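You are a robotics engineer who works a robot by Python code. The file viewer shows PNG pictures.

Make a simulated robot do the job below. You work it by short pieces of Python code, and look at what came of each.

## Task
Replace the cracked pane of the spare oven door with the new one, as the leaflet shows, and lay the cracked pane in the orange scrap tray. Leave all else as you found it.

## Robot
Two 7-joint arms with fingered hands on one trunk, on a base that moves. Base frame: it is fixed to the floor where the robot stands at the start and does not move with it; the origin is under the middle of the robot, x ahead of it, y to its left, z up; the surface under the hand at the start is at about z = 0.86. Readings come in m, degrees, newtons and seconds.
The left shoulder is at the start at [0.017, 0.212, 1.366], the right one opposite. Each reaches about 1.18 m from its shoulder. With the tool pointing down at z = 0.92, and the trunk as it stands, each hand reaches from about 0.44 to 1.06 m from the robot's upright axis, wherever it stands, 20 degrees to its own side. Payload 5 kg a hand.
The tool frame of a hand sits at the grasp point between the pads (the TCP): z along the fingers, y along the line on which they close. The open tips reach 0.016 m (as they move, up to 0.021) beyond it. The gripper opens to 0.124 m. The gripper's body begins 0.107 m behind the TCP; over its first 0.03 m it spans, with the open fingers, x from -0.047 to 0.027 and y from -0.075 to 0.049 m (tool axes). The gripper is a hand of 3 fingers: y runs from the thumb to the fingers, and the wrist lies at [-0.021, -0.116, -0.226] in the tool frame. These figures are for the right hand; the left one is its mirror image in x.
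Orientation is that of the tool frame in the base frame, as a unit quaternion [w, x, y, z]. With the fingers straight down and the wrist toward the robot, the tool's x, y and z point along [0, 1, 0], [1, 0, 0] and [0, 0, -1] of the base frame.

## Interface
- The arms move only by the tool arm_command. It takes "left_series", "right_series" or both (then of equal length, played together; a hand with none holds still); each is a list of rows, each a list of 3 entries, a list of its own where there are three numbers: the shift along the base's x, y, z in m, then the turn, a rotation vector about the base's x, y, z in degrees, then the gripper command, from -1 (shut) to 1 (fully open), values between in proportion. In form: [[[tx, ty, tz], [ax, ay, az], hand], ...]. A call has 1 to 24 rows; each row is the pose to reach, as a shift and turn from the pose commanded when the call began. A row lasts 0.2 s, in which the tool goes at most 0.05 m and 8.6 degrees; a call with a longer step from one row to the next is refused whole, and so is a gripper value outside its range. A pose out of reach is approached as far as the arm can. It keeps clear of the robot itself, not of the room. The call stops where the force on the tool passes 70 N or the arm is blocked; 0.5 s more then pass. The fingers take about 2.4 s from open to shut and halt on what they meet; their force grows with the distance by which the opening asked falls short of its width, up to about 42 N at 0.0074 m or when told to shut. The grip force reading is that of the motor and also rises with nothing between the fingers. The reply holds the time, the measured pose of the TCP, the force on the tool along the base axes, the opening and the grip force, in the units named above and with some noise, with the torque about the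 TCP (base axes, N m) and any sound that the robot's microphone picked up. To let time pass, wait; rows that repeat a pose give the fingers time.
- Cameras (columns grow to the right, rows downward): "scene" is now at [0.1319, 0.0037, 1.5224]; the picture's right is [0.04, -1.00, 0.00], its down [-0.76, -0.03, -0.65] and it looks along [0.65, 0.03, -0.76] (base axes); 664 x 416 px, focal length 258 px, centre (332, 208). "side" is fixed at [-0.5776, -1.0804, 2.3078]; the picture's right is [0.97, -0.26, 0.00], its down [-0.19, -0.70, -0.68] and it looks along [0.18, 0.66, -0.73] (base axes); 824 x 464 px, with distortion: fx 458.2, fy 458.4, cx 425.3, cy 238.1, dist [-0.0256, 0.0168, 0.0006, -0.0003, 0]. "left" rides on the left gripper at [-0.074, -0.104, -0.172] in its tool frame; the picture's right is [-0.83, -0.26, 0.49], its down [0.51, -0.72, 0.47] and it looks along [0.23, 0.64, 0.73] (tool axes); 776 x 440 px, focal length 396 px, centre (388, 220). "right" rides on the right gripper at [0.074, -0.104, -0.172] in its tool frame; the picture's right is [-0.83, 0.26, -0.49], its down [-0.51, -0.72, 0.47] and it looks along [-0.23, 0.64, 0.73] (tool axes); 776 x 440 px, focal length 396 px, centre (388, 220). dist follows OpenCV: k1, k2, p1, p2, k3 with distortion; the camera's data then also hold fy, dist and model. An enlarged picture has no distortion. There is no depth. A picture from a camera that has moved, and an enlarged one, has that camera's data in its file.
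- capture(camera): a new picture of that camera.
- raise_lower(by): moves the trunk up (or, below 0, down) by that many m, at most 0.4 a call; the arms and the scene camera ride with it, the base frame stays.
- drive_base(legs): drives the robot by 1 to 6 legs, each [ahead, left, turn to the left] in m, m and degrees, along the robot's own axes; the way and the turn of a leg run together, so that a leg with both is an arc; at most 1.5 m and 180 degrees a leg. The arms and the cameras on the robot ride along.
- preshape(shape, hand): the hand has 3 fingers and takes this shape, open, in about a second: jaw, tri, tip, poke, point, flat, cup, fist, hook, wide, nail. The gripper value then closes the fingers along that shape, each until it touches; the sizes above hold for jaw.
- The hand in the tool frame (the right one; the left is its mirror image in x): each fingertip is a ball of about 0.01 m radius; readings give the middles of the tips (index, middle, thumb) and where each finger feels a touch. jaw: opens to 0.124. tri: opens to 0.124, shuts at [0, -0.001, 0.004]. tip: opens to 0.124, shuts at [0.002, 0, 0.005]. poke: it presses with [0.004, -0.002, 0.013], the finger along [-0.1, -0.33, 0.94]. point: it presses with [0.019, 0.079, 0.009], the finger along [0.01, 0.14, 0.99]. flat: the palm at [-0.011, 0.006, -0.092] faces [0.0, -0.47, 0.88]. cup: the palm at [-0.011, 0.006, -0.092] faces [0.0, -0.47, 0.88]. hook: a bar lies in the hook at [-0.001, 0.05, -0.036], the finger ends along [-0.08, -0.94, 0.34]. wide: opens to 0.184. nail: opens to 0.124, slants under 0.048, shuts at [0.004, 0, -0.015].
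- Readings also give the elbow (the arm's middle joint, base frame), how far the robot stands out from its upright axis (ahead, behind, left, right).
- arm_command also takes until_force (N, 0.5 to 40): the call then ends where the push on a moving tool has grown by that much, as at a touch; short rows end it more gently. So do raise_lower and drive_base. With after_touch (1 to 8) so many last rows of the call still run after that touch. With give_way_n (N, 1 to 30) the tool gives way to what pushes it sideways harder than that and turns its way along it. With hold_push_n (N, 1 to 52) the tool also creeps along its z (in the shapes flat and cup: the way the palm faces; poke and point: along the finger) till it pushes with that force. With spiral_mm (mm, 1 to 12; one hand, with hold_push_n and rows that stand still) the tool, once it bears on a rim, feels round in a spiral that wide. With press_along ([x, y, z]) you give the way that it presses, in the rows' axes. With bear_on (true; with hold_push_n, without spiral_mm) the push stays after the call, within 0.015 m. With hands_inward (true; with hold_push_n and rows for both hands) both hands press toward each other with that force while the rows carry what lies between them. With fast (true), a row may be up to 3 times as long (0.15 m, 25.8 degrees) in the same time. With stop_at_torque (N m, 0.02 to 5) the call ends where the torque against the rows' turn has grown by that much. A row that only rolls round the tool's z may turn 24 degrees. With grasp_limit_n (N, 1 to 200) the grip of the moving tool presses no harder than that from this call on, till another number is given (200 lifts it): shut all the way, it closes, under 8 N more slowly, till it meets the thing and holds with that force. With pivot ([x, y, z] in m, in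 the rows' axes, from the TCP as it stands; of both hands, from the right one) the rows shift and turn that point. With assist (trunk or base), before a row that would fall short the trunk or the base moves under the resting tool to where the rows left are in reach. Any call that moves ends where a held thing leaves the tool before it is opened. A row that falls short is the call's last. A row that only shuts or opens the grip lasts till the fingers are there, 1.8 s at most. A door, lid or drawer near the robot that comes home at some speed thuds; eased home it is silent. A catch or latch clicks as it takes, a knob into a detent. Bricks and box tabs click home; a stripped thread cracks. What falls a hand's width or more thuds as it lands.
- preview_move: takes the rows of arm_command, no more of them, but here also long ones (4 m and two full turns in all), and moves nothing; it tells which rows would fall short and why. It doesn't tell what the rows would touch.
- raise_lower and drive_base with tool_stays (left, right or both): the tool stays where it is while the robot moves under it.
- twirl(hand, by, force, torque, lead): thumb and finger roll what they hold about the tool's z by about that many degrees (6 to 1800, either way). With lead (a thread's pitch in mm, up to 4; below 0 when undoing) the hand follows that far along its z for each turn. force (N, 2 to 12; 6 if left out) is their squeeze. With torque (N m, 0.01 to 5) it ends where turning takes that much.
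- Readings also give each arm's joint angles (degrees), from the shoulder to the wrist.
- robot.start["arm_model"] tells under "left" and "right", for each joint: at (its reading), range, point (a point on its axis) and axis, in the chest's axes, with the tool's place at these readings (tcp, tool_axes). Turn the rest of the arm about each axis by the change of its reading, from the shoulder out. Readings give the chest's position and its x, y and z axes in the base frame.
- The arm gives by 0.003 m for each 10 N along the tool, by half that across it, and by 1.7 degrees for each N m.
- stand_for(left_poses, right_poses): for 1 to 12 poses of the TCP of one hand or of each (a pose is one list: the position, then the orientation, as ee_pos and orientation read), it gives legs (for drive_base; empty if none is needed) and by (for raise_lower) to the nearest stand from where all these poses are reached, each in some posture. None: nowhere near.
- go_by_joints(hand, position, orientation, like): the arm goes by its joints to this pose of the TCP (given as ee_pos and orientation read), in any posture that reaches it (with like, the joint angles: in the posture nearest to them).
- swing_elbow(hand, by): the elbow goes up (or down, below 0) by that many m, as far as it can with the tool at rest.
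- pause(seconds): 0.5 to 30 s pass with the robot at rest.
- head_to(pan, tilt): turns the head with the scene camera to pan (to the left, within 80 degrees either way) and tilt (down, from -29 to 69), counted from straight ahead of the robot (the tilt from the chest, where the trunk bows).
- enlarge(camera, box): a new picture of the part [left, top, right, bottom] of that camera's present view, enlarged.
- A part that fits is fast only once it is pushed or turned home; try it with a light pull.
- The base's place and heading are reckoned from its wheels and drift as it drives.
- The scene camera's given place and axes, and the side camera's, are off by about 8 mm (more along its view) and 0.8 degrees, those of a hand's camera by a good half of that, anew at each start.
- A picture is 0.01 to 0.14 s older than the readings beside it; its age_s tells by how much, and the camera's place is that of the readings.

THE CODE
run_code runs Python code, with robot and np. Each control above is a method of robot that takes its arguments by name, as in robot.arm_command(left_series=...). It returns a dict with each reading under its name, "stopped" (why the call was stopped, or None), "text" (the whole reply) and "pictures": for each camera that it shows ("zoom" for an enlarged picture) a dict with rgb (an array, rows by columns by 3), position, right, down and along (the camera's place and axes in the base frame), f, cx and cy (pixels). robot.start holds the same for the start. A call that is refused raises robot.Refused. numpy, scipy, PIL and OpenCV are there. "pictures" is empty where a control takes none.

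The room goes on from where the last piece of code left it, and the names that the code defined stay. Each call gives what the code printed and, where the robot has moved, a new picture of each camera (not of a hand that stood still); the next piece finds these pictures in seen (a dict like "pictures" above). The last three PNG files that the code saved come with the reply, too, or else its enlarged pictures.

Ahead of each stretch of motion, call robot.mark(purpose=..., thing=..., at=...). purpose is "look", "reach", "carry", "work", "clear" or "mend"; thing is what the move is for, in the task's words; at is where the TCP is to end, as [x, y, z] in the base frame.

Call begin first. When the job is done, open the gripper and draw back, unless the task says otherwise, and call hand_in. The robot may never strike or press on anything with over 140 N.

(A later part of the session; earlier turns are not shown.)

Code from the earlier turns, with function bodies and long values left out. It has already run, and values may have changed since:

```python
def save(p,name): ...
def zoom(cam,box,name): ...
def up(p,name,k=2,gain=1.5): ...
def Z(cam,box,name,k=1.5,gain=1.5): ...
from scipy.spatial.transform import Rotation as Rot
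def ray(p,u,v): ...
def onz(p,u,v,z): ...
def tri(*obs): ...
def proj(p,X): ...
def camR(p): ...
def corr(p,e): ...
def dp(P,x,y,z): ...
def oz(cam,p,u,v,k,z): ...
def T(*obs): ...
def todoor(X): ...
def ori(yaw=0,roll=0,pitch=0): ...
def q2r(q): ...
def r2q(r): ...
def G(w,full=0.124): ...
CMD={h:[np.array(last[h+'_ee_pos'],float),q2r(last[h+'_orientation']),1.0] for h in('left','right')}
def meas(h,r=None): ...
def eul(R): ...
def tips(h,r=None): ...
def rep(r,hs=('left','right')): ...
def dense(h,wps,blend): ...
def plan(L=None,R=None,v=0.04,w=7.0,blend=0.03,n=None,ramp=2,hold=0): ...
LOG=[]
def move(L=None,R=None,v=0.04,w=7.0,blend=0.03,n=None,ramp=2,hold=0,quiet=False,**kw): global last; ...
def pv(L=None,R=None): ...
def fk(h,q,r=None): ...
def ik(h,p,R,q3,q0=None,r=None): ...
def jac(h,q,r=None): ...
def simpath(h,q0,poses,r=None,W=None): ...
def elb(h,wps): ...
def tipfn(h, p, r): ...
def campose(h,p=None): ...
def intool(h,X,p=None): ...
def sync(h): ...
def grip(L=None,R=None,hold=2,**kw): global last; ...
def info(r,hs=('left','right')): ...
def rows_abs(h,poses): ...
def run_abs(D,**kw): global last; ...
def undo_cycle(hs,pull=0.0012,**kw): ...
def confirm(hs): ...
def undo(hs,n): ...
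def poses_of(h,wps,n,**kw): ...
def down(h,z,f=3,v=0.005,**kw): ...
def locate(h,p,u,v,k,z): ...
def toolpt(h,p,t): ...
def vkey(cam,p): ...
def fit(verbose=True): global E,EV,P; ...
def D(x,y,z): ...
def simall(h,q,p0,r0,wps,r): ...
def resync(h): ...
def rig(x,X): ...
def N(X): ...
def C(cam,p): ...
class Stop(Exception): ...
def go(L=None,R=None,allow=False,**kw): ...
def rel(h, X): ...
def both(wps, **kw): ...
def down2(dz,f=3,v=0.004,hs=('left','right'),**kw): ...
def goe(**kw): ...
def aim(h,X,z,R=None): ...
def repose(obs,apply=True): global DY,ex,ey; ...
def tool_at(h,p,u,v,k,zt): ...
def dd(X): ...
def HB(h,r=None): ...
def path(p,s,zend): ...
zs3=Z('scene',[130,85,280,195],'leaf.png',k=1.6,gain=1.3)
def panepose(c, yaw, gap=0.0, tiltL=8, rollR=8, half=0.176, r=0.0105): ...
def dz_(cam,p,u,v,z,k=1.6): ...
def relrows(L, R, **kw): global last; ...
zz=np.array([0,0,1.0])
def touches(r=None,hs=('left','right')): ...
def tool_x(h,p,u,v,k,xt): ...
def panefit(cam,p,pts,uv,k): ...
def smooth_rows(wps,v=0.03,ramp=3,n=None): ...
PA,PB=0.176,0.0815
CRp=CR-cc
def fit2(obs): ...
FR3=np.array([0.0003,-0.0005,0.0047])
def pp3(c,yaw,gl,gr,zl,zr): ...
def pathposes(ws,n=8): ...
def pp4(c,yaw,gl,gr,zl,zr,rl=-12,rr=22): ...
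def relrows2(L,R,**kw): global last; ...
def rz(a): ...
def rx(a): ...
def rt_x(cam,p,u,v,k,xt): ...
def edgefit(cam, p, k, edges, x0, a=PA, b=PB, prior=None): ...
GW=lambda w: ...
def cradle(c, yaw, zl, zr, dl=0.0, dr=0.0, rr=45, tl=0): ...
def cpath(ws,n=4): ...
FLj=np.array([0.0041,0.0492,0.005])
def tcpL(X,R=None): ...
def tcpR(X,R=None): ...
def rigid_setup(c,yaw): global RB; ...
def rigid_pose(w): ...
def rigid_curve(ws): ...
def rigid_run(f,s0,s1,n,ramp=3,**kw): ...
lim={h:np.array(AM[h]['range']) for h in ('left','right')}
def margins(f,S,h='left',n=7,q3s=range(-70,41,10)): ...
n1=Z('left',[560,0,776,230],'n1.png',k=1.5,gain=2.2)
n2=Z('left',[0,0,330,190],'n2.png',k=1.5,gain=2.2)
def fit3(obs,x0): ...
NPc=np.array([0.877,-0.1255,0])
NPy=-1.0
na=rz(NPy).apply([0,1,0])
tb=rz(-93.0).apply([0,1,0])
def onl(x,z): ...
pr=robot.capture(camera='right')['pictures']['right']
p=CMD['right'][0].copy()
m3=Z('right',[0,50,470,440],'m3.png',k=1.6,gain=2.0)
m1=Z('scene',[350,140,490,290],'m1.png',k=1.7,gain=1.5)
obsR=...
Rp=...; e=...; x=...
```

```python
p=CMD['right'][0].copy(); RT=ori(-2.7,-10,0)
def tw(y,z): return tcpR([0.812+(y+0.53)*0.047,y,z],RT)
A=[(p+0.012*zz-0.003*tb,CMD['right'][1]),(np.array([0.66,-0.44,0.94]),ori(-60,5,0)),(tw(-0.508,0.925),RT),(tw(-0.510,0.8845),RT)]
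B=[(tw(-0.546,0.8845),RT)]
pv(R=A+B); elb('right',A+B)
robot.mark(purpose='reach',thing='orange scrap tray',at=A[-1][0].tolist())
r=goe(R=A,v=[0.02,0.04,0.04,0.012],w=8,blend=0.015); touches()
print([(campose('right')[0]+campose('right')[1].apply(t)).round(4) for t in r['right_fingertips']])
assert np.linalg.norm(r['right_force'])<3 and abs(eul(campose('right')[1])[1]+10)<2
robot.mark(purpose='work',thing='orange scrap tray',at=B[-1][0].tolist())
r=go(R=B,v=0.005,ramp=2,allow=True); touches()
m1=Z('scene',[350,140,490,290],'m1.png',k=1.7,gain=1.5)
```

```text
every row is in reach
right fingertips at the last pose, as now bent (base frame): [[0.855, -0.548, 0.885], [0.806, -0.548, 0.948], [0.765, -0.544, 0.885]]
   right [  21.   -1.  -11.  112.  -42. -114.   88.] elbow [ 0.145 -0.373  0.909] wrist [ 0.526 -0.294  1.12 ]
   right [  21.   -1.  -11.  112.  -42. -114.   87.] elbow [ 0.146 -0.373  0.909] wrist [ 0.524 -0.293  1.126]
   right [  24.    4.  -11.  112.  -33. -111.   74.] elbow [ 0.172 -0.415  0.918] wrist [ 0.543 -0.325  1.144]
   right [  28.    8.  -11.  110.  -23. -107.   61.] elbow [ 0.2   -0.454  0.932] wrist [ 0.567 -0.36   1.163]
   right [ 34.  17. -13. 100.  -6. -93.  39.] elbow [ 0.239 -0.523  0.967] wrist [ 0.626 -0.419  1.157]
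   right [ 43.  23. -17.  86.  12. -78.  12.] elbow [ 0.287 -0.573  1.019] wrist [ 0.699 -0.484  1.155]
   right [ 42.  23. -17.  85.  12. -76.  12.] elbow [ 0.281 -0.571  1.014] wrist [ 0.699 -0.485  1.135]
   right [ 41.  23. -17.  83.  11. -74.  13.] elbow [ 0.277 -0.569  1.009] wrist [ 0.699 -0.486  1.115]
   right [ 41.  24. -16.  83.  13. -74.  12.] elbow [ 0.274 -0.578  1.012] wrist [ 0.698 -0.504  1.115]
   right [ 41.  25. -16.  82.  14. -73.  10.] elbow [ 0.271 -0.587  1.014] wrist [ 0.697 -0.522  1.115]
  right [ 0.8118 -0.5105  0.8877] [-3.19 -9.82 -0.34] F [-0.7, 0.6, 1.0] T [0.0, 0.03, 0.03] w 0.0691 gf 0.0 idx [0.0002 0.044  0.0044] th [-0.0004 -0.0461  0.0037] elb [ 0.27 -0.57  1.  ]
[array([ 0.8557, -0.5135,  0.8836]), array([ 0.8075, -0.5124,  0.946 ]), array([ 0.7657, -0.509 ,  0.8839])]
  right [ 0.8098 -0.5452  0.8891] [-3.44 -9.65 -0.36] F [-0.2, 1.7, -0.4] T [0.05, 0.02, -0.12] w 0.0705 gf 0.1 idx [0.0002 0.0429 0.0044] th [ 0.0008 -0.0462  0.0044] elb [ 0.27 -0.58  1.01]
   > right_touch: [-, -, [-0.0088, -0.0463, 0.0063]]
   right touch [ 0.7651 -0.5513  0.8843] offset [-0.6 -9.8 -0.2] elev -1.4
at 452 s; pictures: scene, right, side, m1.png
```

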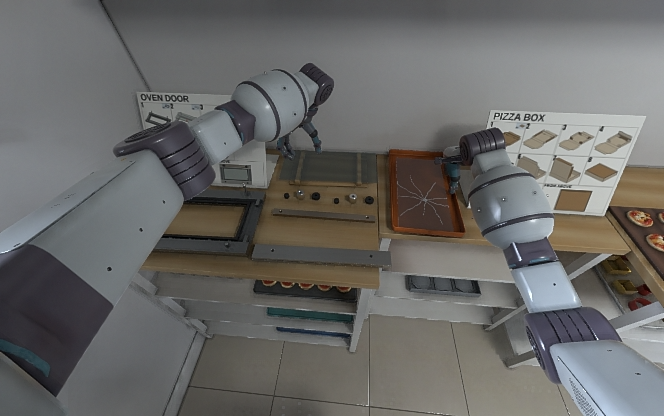

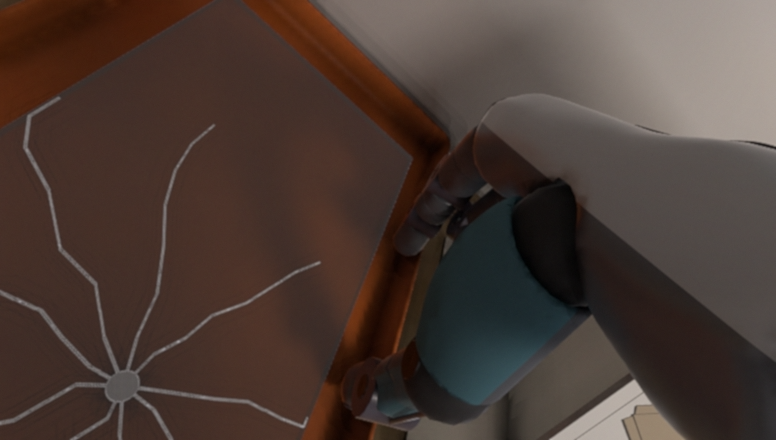

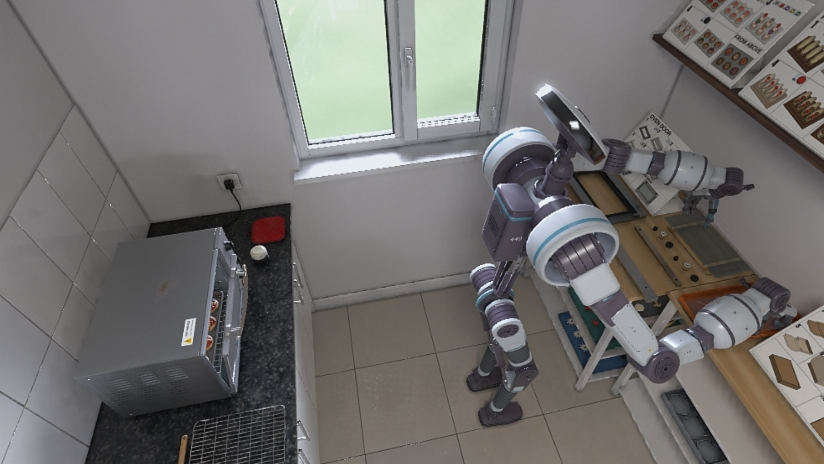

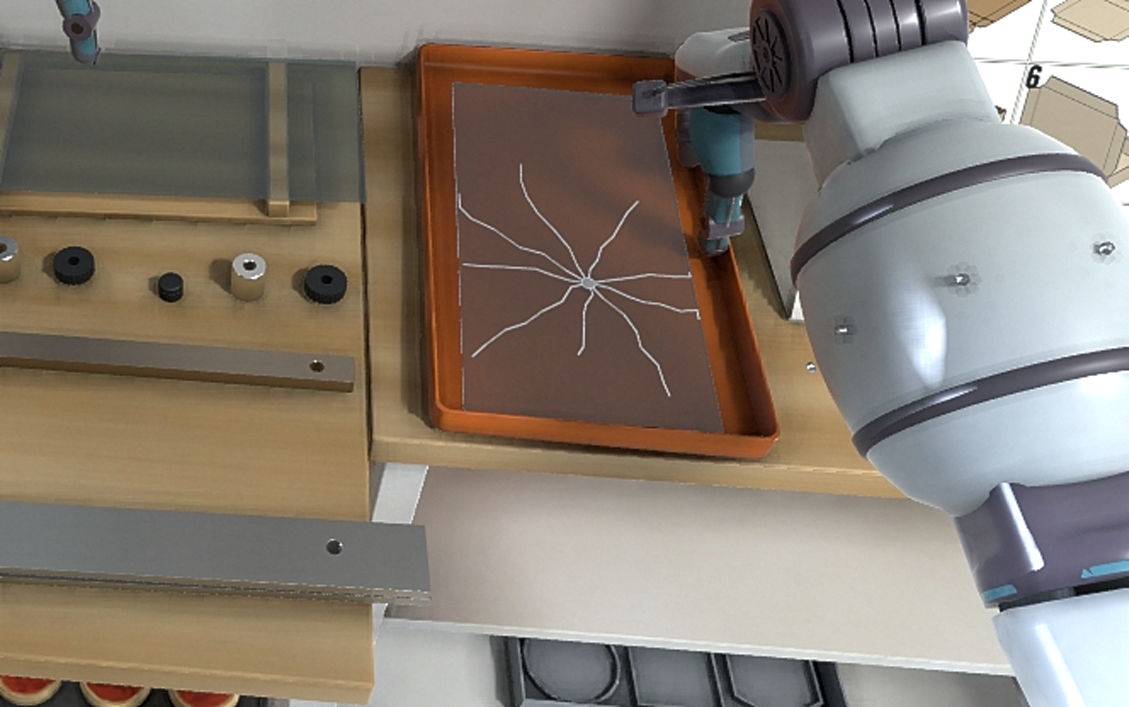

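```python
p=CMD['right'][0].copy(); RRn=ori(NPy,38,0)
fr=NPc-(PA+0.014)*na; fr[2]=0.918
robot.mark(purpose='reach',thing='new pane',at=tcpR(fr,RRn).tolist())
r=goe(R=[(p+[0,0.008,0.006],RT),(p+[0,0.02,0.04],RT),(np.array([0.86,-0.40,0.94]),ori(NPy,22,0)),(tcpR(fr,RRn),RRn)],v=0.035,w=7,blend=0.015)
for h in ('left','right'): resync(h); print(h,CMD[h][0],eul(CMD[h][1]))
q1=Z('left',[280,0,640,300],'q1.png',k=1.6,gain=2.4)
q2=Z('right',[200,100,480,440],'q2.png',k=1.6,gain=2.2)
q3=Z('scene',[255,125,415,225],'q3.png',k=1.7,gain=1.5)
```

```text
right [ 0.8732 -0.3192  0.9217] [-1.48 37.95 -0.19] F [-0.4, 0.0, -0.5] T [-0.05, -0.03, -0.01] w 0.0704 gf 0.0 idx [0.0002 0.0429 0.0044] th [ 0.0002 -0.0455  0.0042] elb [ 0.32 -0.49  1.01]
left [ 0.8775 -0.0357  0.9455] [86.64  0.23 14.54]
right [ 0.8732 -0.3193  0.9217] [-1.48 37.95 -0.19]
at 454 s; pictures: scene, right, side, q1.png, q2.png, q3.png
```

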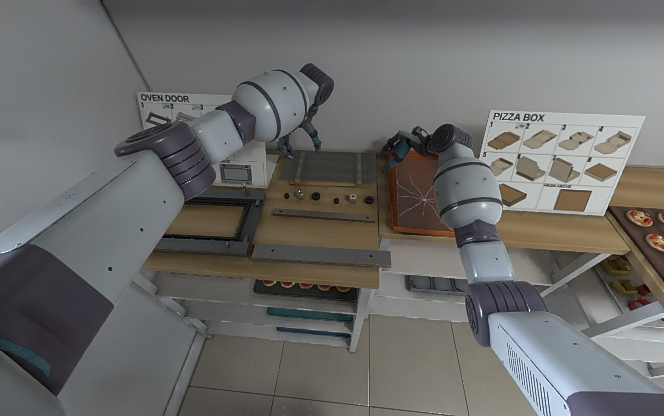

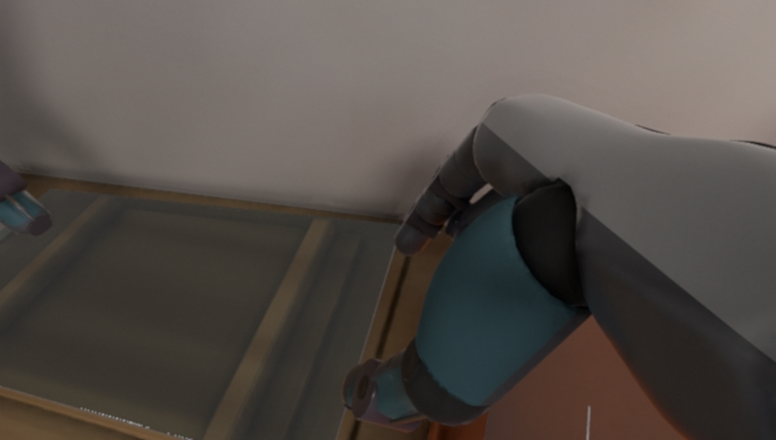

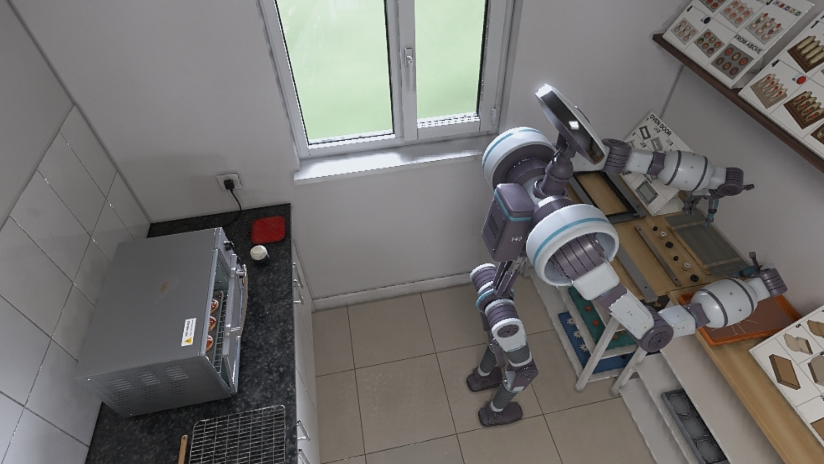

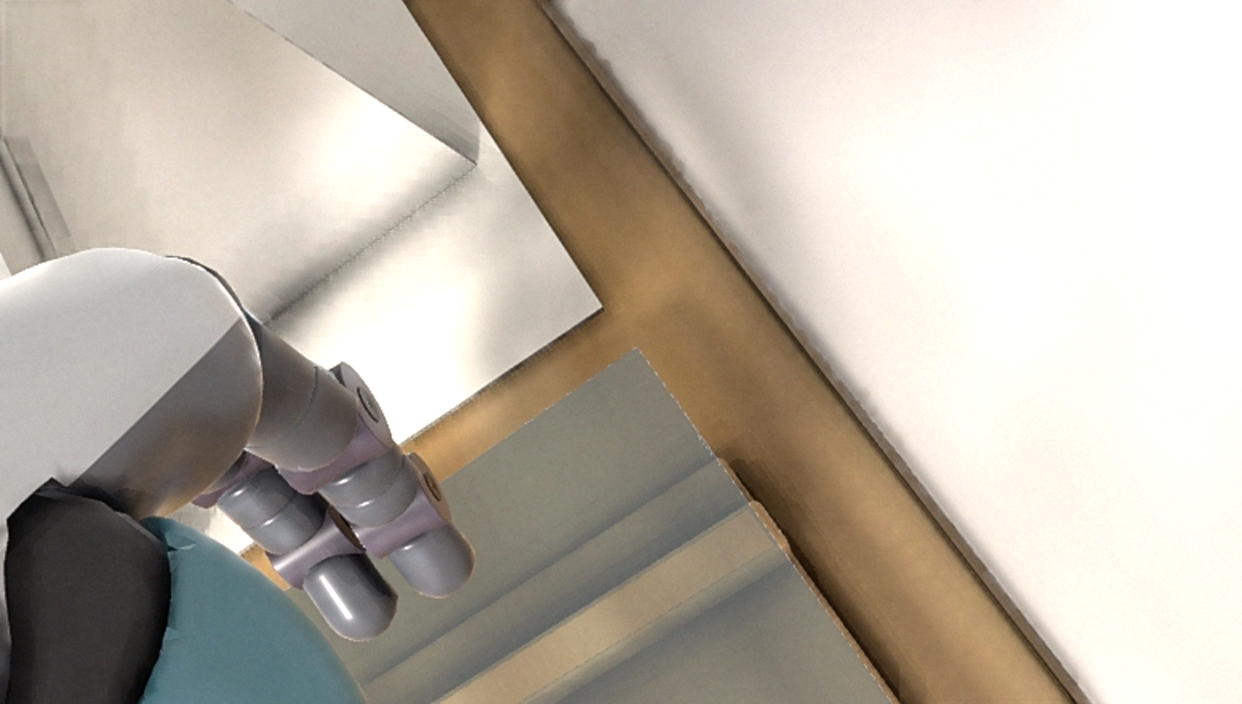

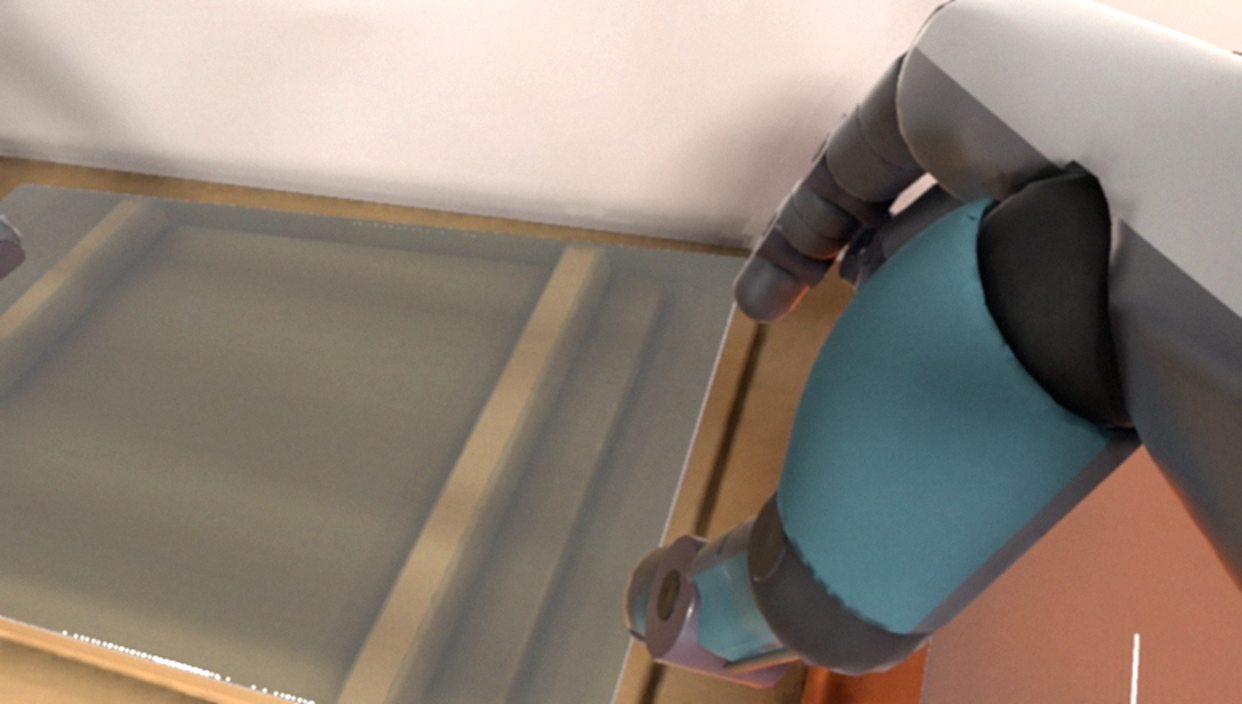

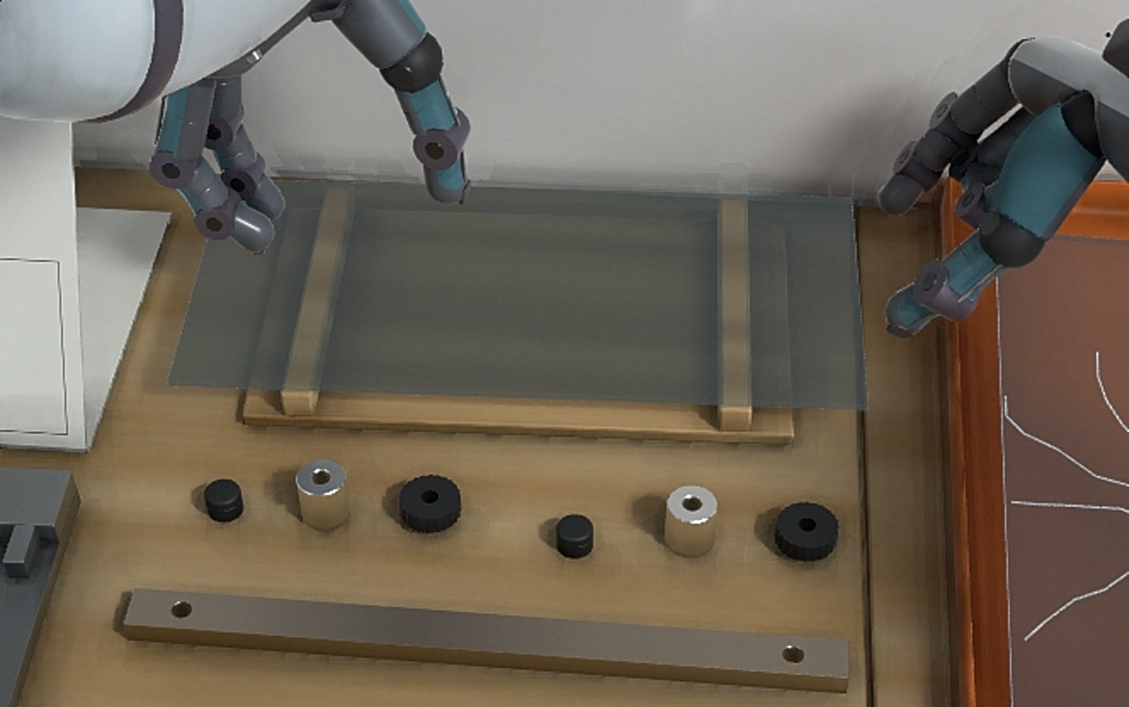

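```python
z=0.886
print('left cam FL',oz('left',q1,637,348,1.6,z),'edge',oz('left',q1,445,480,1.6,z),oz('left',q1,290,588,1.6,z),'far',oz('left',q1,893,700,1.6,z),'foot',oz('left',q1,603,308,1.6,0.864),oz('left',q1,242,552,1.6,0.864),'strut',oz('left',q1,477,163,1.6,0.864),'wall',oz('left',q1,800,345,1.6,0.86))
print('right cam edge',oz('right',q2,735,305,1.6,z),oz('right',q2,613,700,1.6,z),'far',oz('right',q2,22,185,1.6,z),oz('right',q2,740,258,1.6,z),'near',oz('right',q2,0,615,1.6,z),oz('right',q2,310,702,1.6,z),'tray',oz('right',q2,808,690,1.6,0.884))
print('scene',oz('scene',q3,167,384,1.7,z),oz('scene',q3,868,408,1.7,z),oz('scene',q3,853,197,1.7,z),'tray outer',oz('scene',q3,948,200,1.7,0.884),oz('scene',q3,962,400,1.7,0.884))
print('tri FL',T(('left',q1,637,348,1.6),('right',q2,22,185,1.6)))
print('NPV',oz('left',n1,948,555,1.5,z),oz('left',n2,734,92,1.5,z))
# leaflet's right edge
pc=C('scene',zs3); 
for uv in [(879,68),(893,400),(905,626)]:
    o,d=ray(pc,uv[0]/1.6,uv[1]/1.6); t=(0.774+0.46*(o[2]-0.86)-o[0])/(d[0]-0.46*d[2]); print('leaflet edge',(o+t*d).round(4))
```

```text
left cam FL [0.9618 0.0507 0.886 ] edge [0.8916 0.0516 0.886 ] [0.8288 0.052  0.886 ] far [ 0.9615 -0.0679  0.886 ] foot [0.9618 0.0828 0.864 ] [0.806  0.0885 0.864 ] strut [0.9558 0.1668 0.864 ] wall [1.0022 0.0336 0.86  ]
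right cam edge [ 0.9356 -0.3009  0.886 ] [ 0.8106 -0.2989  0.886 ] far [0.9603 0.0477 0.886 ] [ 0.9572 -0.2978  0.886 ] near [ 0.795  -0.1162  0.886 ] [ 0.7942 -0.2223  0.886 ] tray [ 0.8229 -0.3446  0.884 ]
scene [0.7949 0.0502 0.886 ] [ 0.7912 -0.2999  0.886 ] [ 0.9587 -0.3032  0.886 ] tray outer [ 0.9606 -0.3559  0.884 ] [ 0.8008 -0.3473  0.884 ]
tri FL (array([0.962 , 0.0517, 0.884 ]), [0.0002, 0.0002])
NPV [ 0.7931 -0.2979  0.886 ] [0.9611 0.0489 0.886 ]
leaflet edge [0.9    0.0773 1.1339]
leaflet edge [0.8296 0.0866 0.9809]
leaflet edge [0.774  0.0925 0.86  ]
at 454 s; pictures: none, as the robot has not moved
```

```python
NPc=np.array([0.877,-0.1243,0]); NPy=-0.6; na=rz(NPy).apply([0,1,0]); nb=rz(NPy).apply([1,0,0])
def Lpose(c,yaw,z,tilt=20,lean=0,d=-0.007):
    R=rz(yaw)*Rot.from_euler('y',-lean,degrees=True)*ori(90,0,tilt); X=np.array([c[0],c[1],0])+rz(yaw).apply([0,PA+d,0]); X[2]=z
    return X-R.apply(FLj),R
def mrow(p,R,h='left',q3s=range(-70,51,10)):
    out=[];ey_=[]
    for q3 in q3s:
        q,pts,c=ik(h,p,R,q3,q0=[50,-5,q3,70,-q3*0.8,-100,70-q3*0.6]); out.append(int(round(np.minimum(q-lim[h][:,0],lim[h][:,1]-q).min())) if c<1e-6 else -99); ey_.append(pts[3][1])
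    return out,np.round(ey_,2)[[0,5,7,9]]
print(list(range(-70,51,10)))
for lean in (0,10):
  for c,yaw in [((0.877,-0.124),0),((0.877,-0.16),0),((0.76,-0.16),0),((0.68,-0.15),0),((0.66,-0.14),-20),((0.62,-0.08),0),((0.61,-0.07),-20),((0.61,0.03),-8),((0.615,0.12),0),((0.621,0.285),0)]:
    print(lean,c,yaw,*mrow(*Lpose(c,yaw,0.907,lean=lean)))
```

```text
[-70, -60, -50, -40, -30, -20, -10, 0, 10, 20, 30, 40, 50]
0 (0.877, -0.124) 0 [20, 17, 14, 12, 11, 10, 11, 12, 14, 10, 7, 3, 0] [ 0.15  0.05 -0.01 -0.06]
0 (0.877, -0.16) 0 [19, 16, 14, 12, 11, 10, 11, 12, 12, 8, 4, 1, -2] [ 0.12  0.03 -0.03 -0.08]
0 (0.76, -0.16) 0 [12, 7, 3, -1, -3, -4, -4, -1, 4, -1, -7, -12, -15] [ 0.23  0.07 -0.05 -0.15]
0 (0.68, -0.15) 0 [9, 3, -2, -6, -10, -11, -10, -6, 1, -6, -13, -18, -22] [ 0.28  0.09 -0.06 -0.19]
0 (0.66, -0.14) -20 [14, 9, 5, 0, -3, -4, -3, 0, 5, -4, -11, -16, -20] [ 0.28  0.1  -0.04 -0.17]
0 (0.62, -0.08) 0 [10, 5, 0, -5, -9, -13, -14, -10, -4, -1, -10, -16, -21] [ 0.35  0.18  0.01 -0.16]
0 (0.61, -0.07) -20 [16, 11, 6, 2, -2, -5, -6, -4, 1, 1, -7, -13, -18] [ 0.35  0.18  0.02 -0.14]
0 (0.61, 0.03) -8 [19, 15, 10, 6, 1, -4, -7, -7, -5, 1, 5, -3, -8] [ 0.41  0.29  0.14 -0.03]
0 (0.615, 0.12) 0 [22, 19, 15, 11, 6, 1, -3, -6, -6, -3, 4, 8, 2] [0.44 0.36 0.24 0.07]
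0 (0.621, 0.285) 0 [31, 29, 26, 23, 19, 15, 10, 6, 3, 2, 5, 10, 16] [0.47 0.42 0.35 0.22]
10 (0.877, -0.124) 0 [25, 21, 18, 16, 14, 14, 14, 16, 12, 7, 2, -2, -5] [ 0.2   0.07 -0.01 -0.09]
10 (0.877, -0.16) 0 [24, 20, 17, 15, 14, 13, 14, 15, 10, 4, 0, -4, -8] [ 0.17  0.05 -0.03 -0.11]
10 (0.76, -0.16) 0 [16, 12, 8, 4, 2, 1, 3, 6, 4, -4, -11, -16, -20] [ 0.25  0.08 -0.06 -0.18]
10 (0.68, -0.15) 0 [13, 8, 4, 0, -3, -4, -3, 2, 0, -9, -17, -22, -27] [ 0.3   0.1  -0.07 -0.21]
10 (0.66, -0.14) -20 [21, 17, 13, 9, 5, 3, 4, 7, 5, -5, -12, -18, -23] [ 0.31  0.13 -0.04 -0.18]
10 (0.62, -0.08) 0 [15, 11, 6, 2, -2, -5, -6, -2, 5, -4, -13, -19, -24] [ 0.37  0.2   0.01 -0.18]
10 (0.61, -0.07) -20 [24, 20, 16, 11, 7, 4, 2, 3, 7, 1, -8, -14, -20] [ 0.38  0.22  0.04 -0.14]
10 (0.61, 0.03) -8 [27, 23, 19, 15, 11, 6, 2, 0, 2, 7, 4, -4, -10] [ 0.43  0.32  0.17 -0.03]
10 (0.615, 0.12) 0 [31, 28, 25, 21, 17, 12, 7, 3, 1, 4, 9, 7, 0] [0.46 0.39 0.26 0.07]
10 (0.621, 0.285) 0 [42, 40, 38, 35, 32, 28, 4, 17, 12, 9, 10, 13, 18] [0.49 0.45 0.38 0.24]
at 454 s; pictures: none, as the robot has not moved
```

```python
def FLw(w): return np.array([0.0041,0.0492+(w-0.08)/2,0.0048])
def Lp(X,tilt,w,yaw=None,lean=0):
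    R=rz(NPy if yaw is None else yaw)*Rot.from_euler('y',-lean,degrees=True)*ori(90,0,tilt); return (np.array(X,float)-R.apply(FLw(w)),R,G(w))
def npt(d,z,dx=0.0): X=NPc+d*na+dx*nb; X[2]=z; return X
robot.mark(purpose='reach',thing='new pane',at=Lp(npt(PA+0.0125,0.8745),14,0.11)[0].tolist())
last=robot.swing_elbow(hand='left',by=-0.13); LOG.append(last); info(last,['left']); print(last['left_joint angles']); resync('left')
RRn=ori(NPy,38,0)
L=[Lp(npt(PA-0.005,0.906,-0.003),10,0.11),Lp(npt(PA+0.0128,0.897,-0.003),11,0.11),Lp(npt(PA+0.0128,0.8745,-0.003),14,0.11)]
R_=[(tcpR(npt(-PA-0.0165,0.905),RRn),RRn),(tcpR(npt(-PA-0.0165,0.892),RRn),RRn),(tcpR(npt(-PA-0.0135,0.8765),RRn),RRn)]
pv(L=[w[:2] for w in L],R=R_)
r=goe(L=L,R=R_,v=[0.012,0.007,0.006],w=3,ramp=1,blend=0.005); touches()
for h in ('left','right'):
    pp,Rt=campose(h); print(h,[(pp+Rt.apply(t)).round(4) for t in r[h+'_fingertips']])
q3=Z('scene',[235,105,415,218],'q3.png',k=1.7,gain=1.5)
```

```text
left [ 0.8786 -0.0341  0.9446] [86.5   0.05 14.7 ] F [0.4, 0.6, 1.4] T [-0.01, 0.02, 0.02] w 0.0814 gf 0.0 idx [-0.0087  0.0497  0.0052] th [-0.0003 -0.051   0.0029] elb [0.43 0.02 1.13]
   > left hand out of reach, approached as far as the arm can: row 1
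[65.2, 0.2, -20.0, 49.7, -5.7, -106.7, 96.3]
every row is in reach
left fingertips at the last pose, as now bent (base frame): [[0.889, 0.049, 0.879], [0.865, 0.051, 0.879], [0.88, -0.047, 0.904]]
right fingertips at the last pose, as now bent (base frame): [[0.92, -0.314, 0.876], [0.871, -0.362, 0.917], [0.83, -0.314, 0.877]]
  left [0.8811 0.0042 0.8952] [89.44  0.04 13.55] F [-0.3, 0.4, 0.2] T [0.03, 0.01, 0.04] w 0.1118 gf 0.1 idx [-0.0094  0.0651  0.005 ] th [ 0.     -0.0661  0.0037] elb [0.43 0.03 1.12]
  right [ 0.8772 -0.316   0.8799] [-0.31 37.94 -0.35] F [-0.6, 1.0, -1.1] T [0.03, -0.02, 0.0] w 0.0704 gf 0.1 idx [0.0002 0.0429 0.0044] th [ 0.0002 -0.0455  0.0042] elb [ 0.32 -0.5   1.01]
left [array([0.8911, 0.0663, 0.8751]), array([0.8665, 0.0659, 0.8749]), array([ 0.8804, -0.0609,  0.9071])]
right [array([ 0.9201, -0.3135,  0.8767]), array([ 0.8725, -0.3602,  0.9167]), array([ 0.8317, -0.3128,  0.8764])]
at 459 s; pictures: scene, right, left, side, q3.png
```

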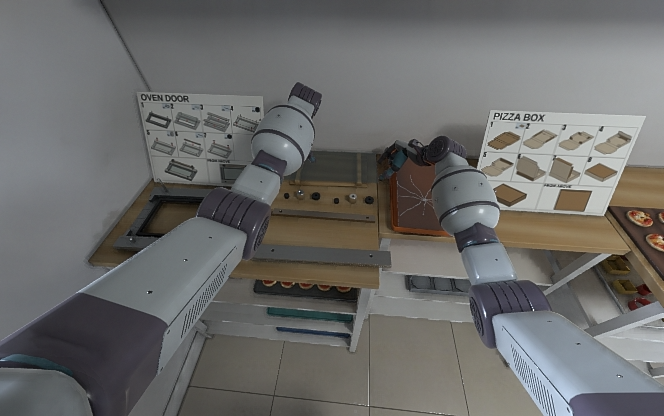

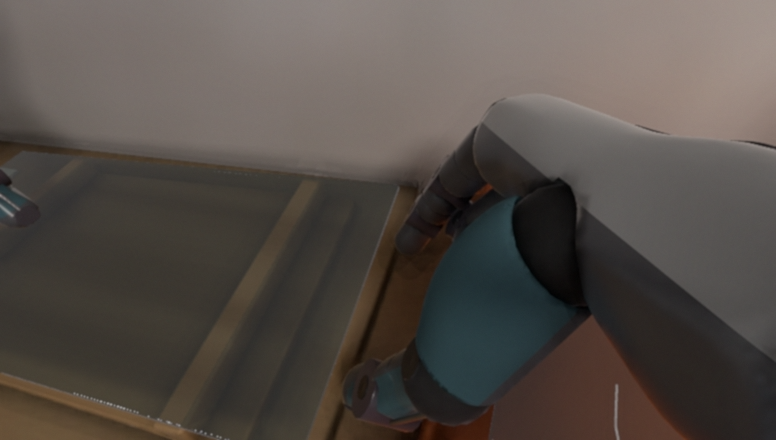

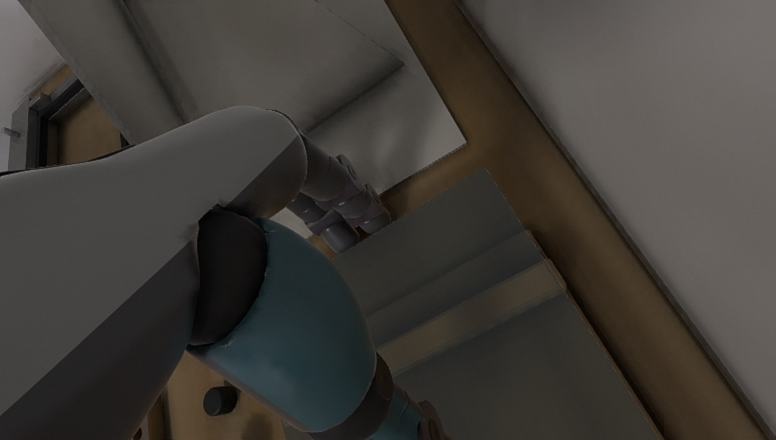

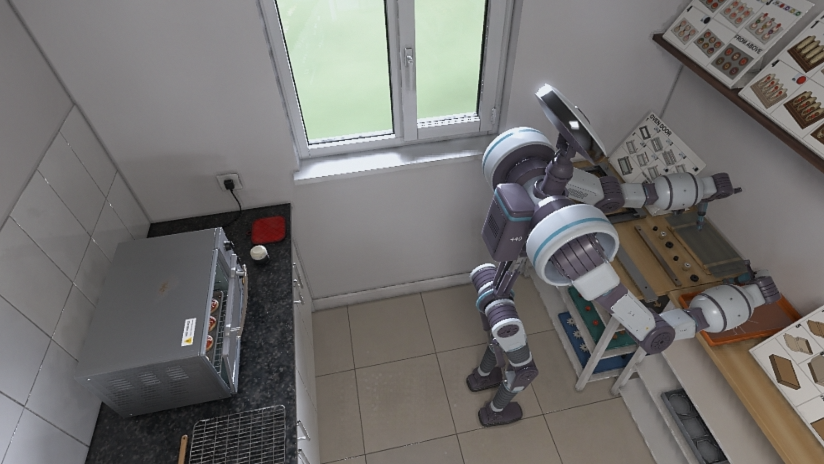

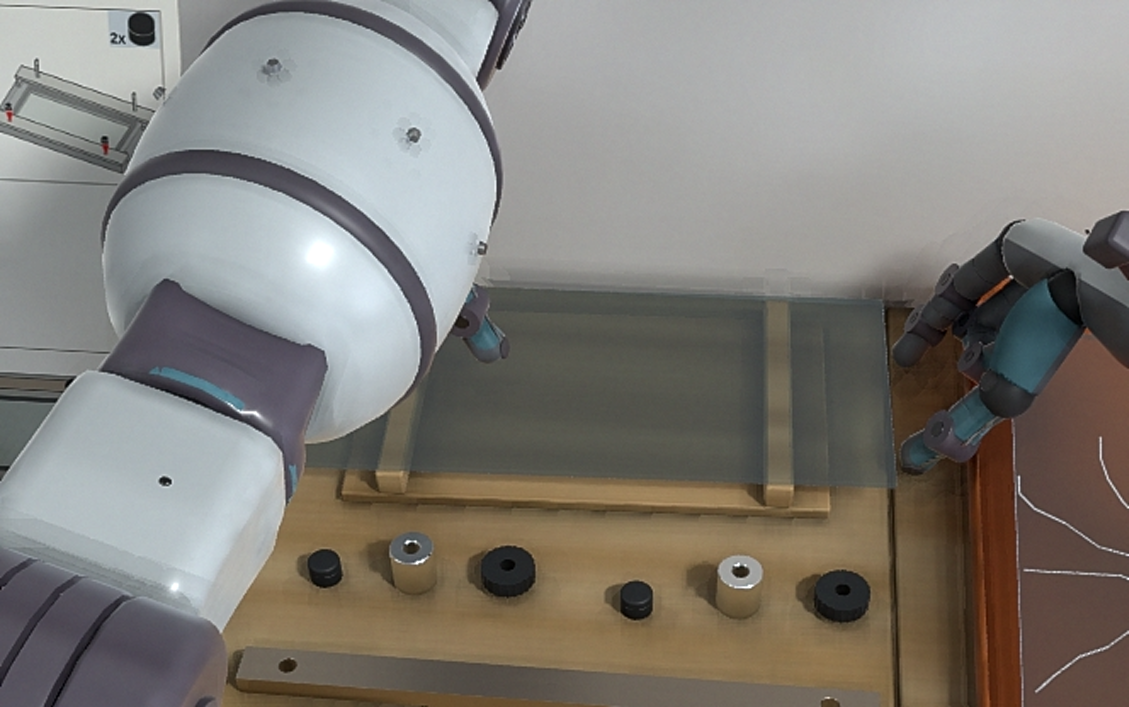

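```python
import inspect
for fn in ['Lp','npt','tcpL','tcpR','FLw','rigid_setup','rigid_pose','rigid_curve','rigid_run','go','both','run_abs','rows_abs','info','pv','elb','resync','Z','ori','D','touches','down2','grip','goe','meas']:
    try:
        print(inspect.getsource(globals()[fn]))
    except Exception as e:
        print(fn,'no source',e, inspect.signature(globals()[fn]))
print(CMD)
```

```text
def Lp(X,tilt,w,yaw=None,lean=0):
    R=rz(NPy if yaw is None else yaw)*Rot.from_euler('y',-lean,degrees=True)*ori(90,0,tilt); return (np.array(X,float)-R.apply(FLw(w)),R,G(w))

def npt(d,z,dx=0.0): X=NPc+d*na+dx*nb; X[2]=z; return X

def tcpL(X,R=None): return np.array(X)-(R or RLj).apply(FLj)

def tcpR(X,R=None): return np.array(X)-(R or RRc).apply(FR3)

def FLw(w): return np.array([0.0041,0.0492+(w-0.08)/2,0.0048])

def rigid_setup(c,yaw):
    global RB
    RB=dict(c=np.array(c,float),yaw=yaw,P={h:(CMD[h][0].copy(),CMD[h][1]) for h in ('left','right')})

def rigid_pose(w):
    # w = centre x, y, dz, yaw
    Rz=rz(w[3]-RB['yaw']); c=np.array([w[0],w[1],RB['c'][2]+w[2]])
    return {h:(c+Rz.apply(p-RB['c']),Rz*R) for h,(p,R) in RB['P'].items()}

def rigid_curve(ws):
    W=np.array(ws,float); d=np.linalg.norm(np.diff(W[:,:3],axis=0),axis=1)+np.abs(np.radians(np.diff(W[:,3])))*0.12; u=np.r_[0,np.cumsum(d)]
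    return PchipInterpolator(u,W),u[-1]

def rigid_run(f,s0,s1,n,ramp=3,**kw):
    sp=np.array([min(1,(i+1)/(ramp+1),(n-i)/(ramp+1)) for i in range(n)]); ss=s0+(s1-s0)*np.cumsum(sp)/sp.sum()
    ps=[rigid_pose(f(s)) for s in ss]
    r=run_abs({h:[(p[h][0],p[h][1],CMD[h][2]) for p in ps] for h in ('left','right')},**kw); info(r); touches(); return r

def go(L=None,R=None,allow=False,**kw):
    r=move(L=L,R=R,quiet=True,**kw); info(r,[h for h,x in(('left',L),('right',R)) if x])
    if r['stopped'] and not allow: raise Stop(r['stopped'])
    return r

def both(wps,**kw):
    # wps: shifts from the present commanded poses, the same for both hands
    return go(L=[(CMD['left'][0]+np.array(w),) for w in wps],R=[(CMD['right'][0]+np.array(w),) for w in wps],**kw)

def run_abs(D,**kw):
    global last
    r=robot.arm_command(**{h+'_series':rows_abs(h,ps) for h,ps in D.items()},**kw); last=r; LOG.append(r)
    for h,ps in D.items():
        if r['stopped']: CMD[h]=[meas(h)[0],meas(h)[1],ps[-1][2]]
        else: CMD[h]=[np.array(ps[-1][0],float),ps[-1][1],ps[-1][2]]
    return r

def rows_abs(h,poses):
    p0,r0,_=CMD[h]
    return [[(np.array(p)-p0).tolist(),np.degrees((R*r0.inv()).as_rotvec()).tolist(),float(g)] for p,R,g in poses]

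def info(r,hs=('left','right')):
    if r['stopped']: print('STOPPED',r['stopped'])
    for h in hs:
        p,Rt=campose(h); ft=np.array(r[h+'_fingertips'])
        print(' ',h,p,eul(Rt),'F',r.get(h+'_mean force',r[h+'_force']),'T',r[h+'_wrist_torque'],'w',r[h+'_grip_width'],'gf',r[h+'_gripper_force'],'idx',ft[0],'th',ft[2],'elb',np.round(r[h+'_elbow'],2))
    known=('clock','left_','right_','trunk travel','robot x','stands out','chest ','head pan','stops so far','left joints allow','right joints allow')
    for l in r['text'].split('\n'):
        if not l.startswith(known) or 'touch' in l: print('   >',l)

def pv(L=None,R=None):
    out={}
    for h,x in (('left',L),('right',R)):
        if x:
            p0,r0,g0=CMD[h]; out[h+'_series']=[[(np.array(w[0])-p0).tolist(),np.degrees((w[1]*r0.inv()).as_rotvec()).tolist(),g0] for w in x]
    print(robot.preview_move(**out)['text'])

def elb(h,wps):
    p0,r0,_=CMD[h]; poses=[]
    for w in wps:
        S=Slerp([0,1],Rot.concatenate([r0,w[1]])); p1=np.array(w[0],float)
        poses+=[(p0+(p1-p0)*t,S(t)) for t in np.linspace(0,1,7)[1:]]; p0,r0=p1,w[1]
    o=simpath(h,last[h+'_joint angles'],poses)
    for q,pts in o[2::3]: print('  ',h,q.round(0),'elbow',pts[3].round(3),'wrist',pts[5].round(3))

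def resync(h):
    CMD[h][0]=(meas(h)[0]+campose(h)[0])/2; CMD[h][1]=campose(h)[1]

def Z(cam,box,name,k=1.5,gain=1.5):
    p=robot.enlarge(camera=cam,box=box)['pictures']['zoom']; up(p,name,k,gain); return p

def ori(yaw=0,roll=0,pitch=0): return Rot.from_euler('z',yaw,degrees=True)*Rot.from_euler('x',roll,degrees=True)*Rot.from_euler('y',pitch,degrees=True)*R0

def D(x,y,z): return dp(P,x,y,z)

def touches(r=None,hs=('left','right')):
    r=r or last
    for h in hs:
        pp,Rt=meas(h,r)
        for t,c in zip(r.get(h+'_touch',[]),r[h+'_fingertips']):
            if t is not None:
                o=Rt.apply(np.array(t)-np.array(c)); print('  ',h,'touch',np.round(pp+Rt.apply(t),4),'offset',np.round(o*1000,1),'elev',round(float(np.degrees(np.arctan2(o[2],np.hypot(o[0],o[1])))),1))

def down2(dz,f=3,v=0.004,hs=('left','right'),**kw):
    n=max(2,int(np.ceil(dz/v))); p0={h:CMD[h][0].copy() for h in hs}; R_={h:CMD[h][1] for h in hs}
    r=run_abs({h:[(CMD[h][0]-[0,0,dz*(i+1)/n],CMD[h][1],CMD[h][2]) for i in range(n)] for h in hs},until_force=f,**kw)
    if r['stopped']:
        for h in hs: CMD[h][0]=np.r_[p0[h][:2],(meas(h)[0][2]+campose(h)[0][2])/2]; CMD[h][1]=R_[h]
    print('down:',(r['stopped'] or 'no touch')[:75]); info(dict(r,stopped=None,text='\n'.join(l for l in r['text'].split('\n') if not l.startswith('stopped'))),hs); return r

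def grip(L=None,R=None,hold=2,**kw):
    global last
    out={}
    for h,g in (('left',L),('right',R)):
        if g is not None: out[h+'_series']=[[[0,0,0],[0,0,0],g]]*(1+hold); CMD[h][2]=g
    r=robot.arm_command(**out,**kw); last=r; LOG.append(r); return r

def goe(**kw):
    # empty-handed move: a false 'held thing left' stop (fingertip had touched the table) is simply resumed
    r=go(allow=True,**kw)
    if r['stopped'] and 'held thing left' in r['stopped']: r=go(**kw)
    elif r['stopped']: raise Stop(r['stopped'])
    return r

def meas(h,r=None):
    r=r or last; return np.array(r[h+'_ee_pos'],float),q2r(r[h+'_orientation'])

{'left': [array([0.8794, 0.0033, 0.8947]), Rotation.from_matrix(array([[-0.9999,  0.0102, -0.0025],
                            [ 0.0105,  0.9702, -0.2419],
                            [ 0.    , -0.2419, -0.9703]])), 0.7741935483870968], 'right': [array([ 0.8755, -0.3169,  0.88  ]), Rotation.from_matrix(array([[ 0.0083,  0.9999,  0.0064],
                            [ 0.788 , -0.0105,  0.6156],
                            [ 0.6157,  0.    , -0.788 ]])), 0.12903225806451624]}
at 459 s; pictures: none, as the robot has not moved
```

```python
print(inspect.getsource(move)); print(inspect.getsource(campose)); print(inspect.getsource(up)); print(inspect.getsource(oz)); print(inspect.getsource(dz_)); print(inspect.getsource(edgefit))
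from PIL import Image
for c in ['scene','left','right']:
    p=robot.capture(camera=c)['pictures'][c]; up(p,c+'_now',1.4,1.3)
info(last); print(FLj,FR3)
```

```text
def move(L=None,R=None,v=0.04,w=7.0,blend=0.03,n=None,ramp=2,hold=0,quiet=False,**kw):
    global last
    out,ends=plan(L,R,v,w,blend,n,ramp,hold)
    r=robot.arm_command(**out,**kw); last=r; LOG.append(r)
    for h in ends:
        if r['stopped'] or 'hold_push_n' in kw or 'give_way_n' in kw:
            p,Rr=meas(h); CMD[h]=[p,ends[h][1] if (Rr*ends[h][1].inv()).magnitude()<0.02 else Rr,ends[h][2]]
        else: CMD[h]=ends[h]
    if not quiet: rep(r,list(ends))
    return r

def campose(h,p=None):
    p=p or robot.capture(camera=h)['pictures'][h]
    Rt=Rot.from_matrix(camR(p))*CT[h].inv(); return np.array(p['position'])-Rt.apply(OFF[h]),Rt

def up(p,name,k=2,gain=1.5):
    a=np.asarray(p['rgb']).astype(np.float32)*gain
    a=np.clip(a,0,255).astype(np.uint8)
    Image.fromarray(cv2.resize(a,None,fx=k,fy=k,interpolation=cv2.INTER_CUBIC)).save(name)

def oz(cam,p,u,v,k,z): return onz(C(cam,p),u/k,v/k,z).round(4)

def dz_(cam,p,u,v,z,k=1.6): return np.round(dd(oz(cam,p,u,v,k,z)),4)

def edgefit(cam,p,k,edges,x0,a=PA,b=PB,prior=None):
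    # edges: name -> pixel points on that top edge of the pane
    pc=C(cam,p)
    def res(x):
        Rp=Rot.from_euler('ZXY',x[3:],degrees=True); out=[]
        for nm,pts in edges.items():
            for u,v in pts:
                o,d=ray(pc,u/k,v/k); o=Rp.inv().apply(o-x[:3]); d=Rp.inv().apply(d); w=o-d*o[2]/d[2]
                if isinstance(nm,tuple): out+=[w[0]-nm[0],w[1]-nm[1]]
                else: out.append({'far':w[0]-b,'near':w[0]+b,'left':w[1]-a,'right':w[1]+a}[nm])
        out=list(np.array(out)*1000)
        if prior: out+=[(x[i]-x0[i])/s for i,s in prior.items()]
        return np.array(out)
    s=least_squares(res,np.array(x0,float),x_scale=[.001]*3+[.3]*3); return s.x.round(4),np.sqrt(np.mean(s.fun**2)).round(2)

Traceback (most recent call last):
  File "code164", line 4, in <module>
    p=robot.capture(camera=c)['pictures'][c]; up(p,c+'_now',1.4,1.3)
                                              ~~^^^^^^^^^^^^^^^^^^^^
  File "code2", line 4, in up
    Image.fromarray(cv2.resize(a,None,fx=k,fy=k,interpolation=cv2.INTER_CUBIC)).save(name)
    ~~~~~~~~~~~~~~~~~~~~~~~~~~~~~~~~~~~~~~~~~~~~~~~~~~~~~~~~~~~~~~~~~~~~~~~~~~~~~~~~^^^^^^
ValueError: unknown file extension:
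at 459 s; pictures: none, as the robot has not moved
```

```python
for c in ['scene','left','right']:
    p=robot.capture(camera=c)['pictures'][c]; up(p,c+'_now.png',1.5,1.3)
info(last); print(FLj,FR3)
```

```text
left [0.8811 0.0042 0.8952] [89.44  0.04 13.55] F [-0.3, 0.4, 0.2] T [0.03, 0.01, 0.04] w 0.1118 gf 0.1 idx [-0.0094  0.0651  0.005 ] th [ 0.     -0.0661  0.0037] elb [0.43 0.03 1.12]
  right [ 0.8772 -0.316   0.8799] [-0.31 37.94 -0.35] F [-0.6, 1.0, -1.1] T [0.03, -0.02, 0.0] w 0.0704 gf 0.1 idx [0.0002 0.0429 0.0044] th [ 0.0002 -0.0455  0.0042] elb [ 0.32 -0.5   1.01]
[0.0041 0.0492 0.005 ] [ 0.0003 -0.0005  0.0047]
at 459 s; pictures: scene_now.png, left_now.png, right_now.png
```

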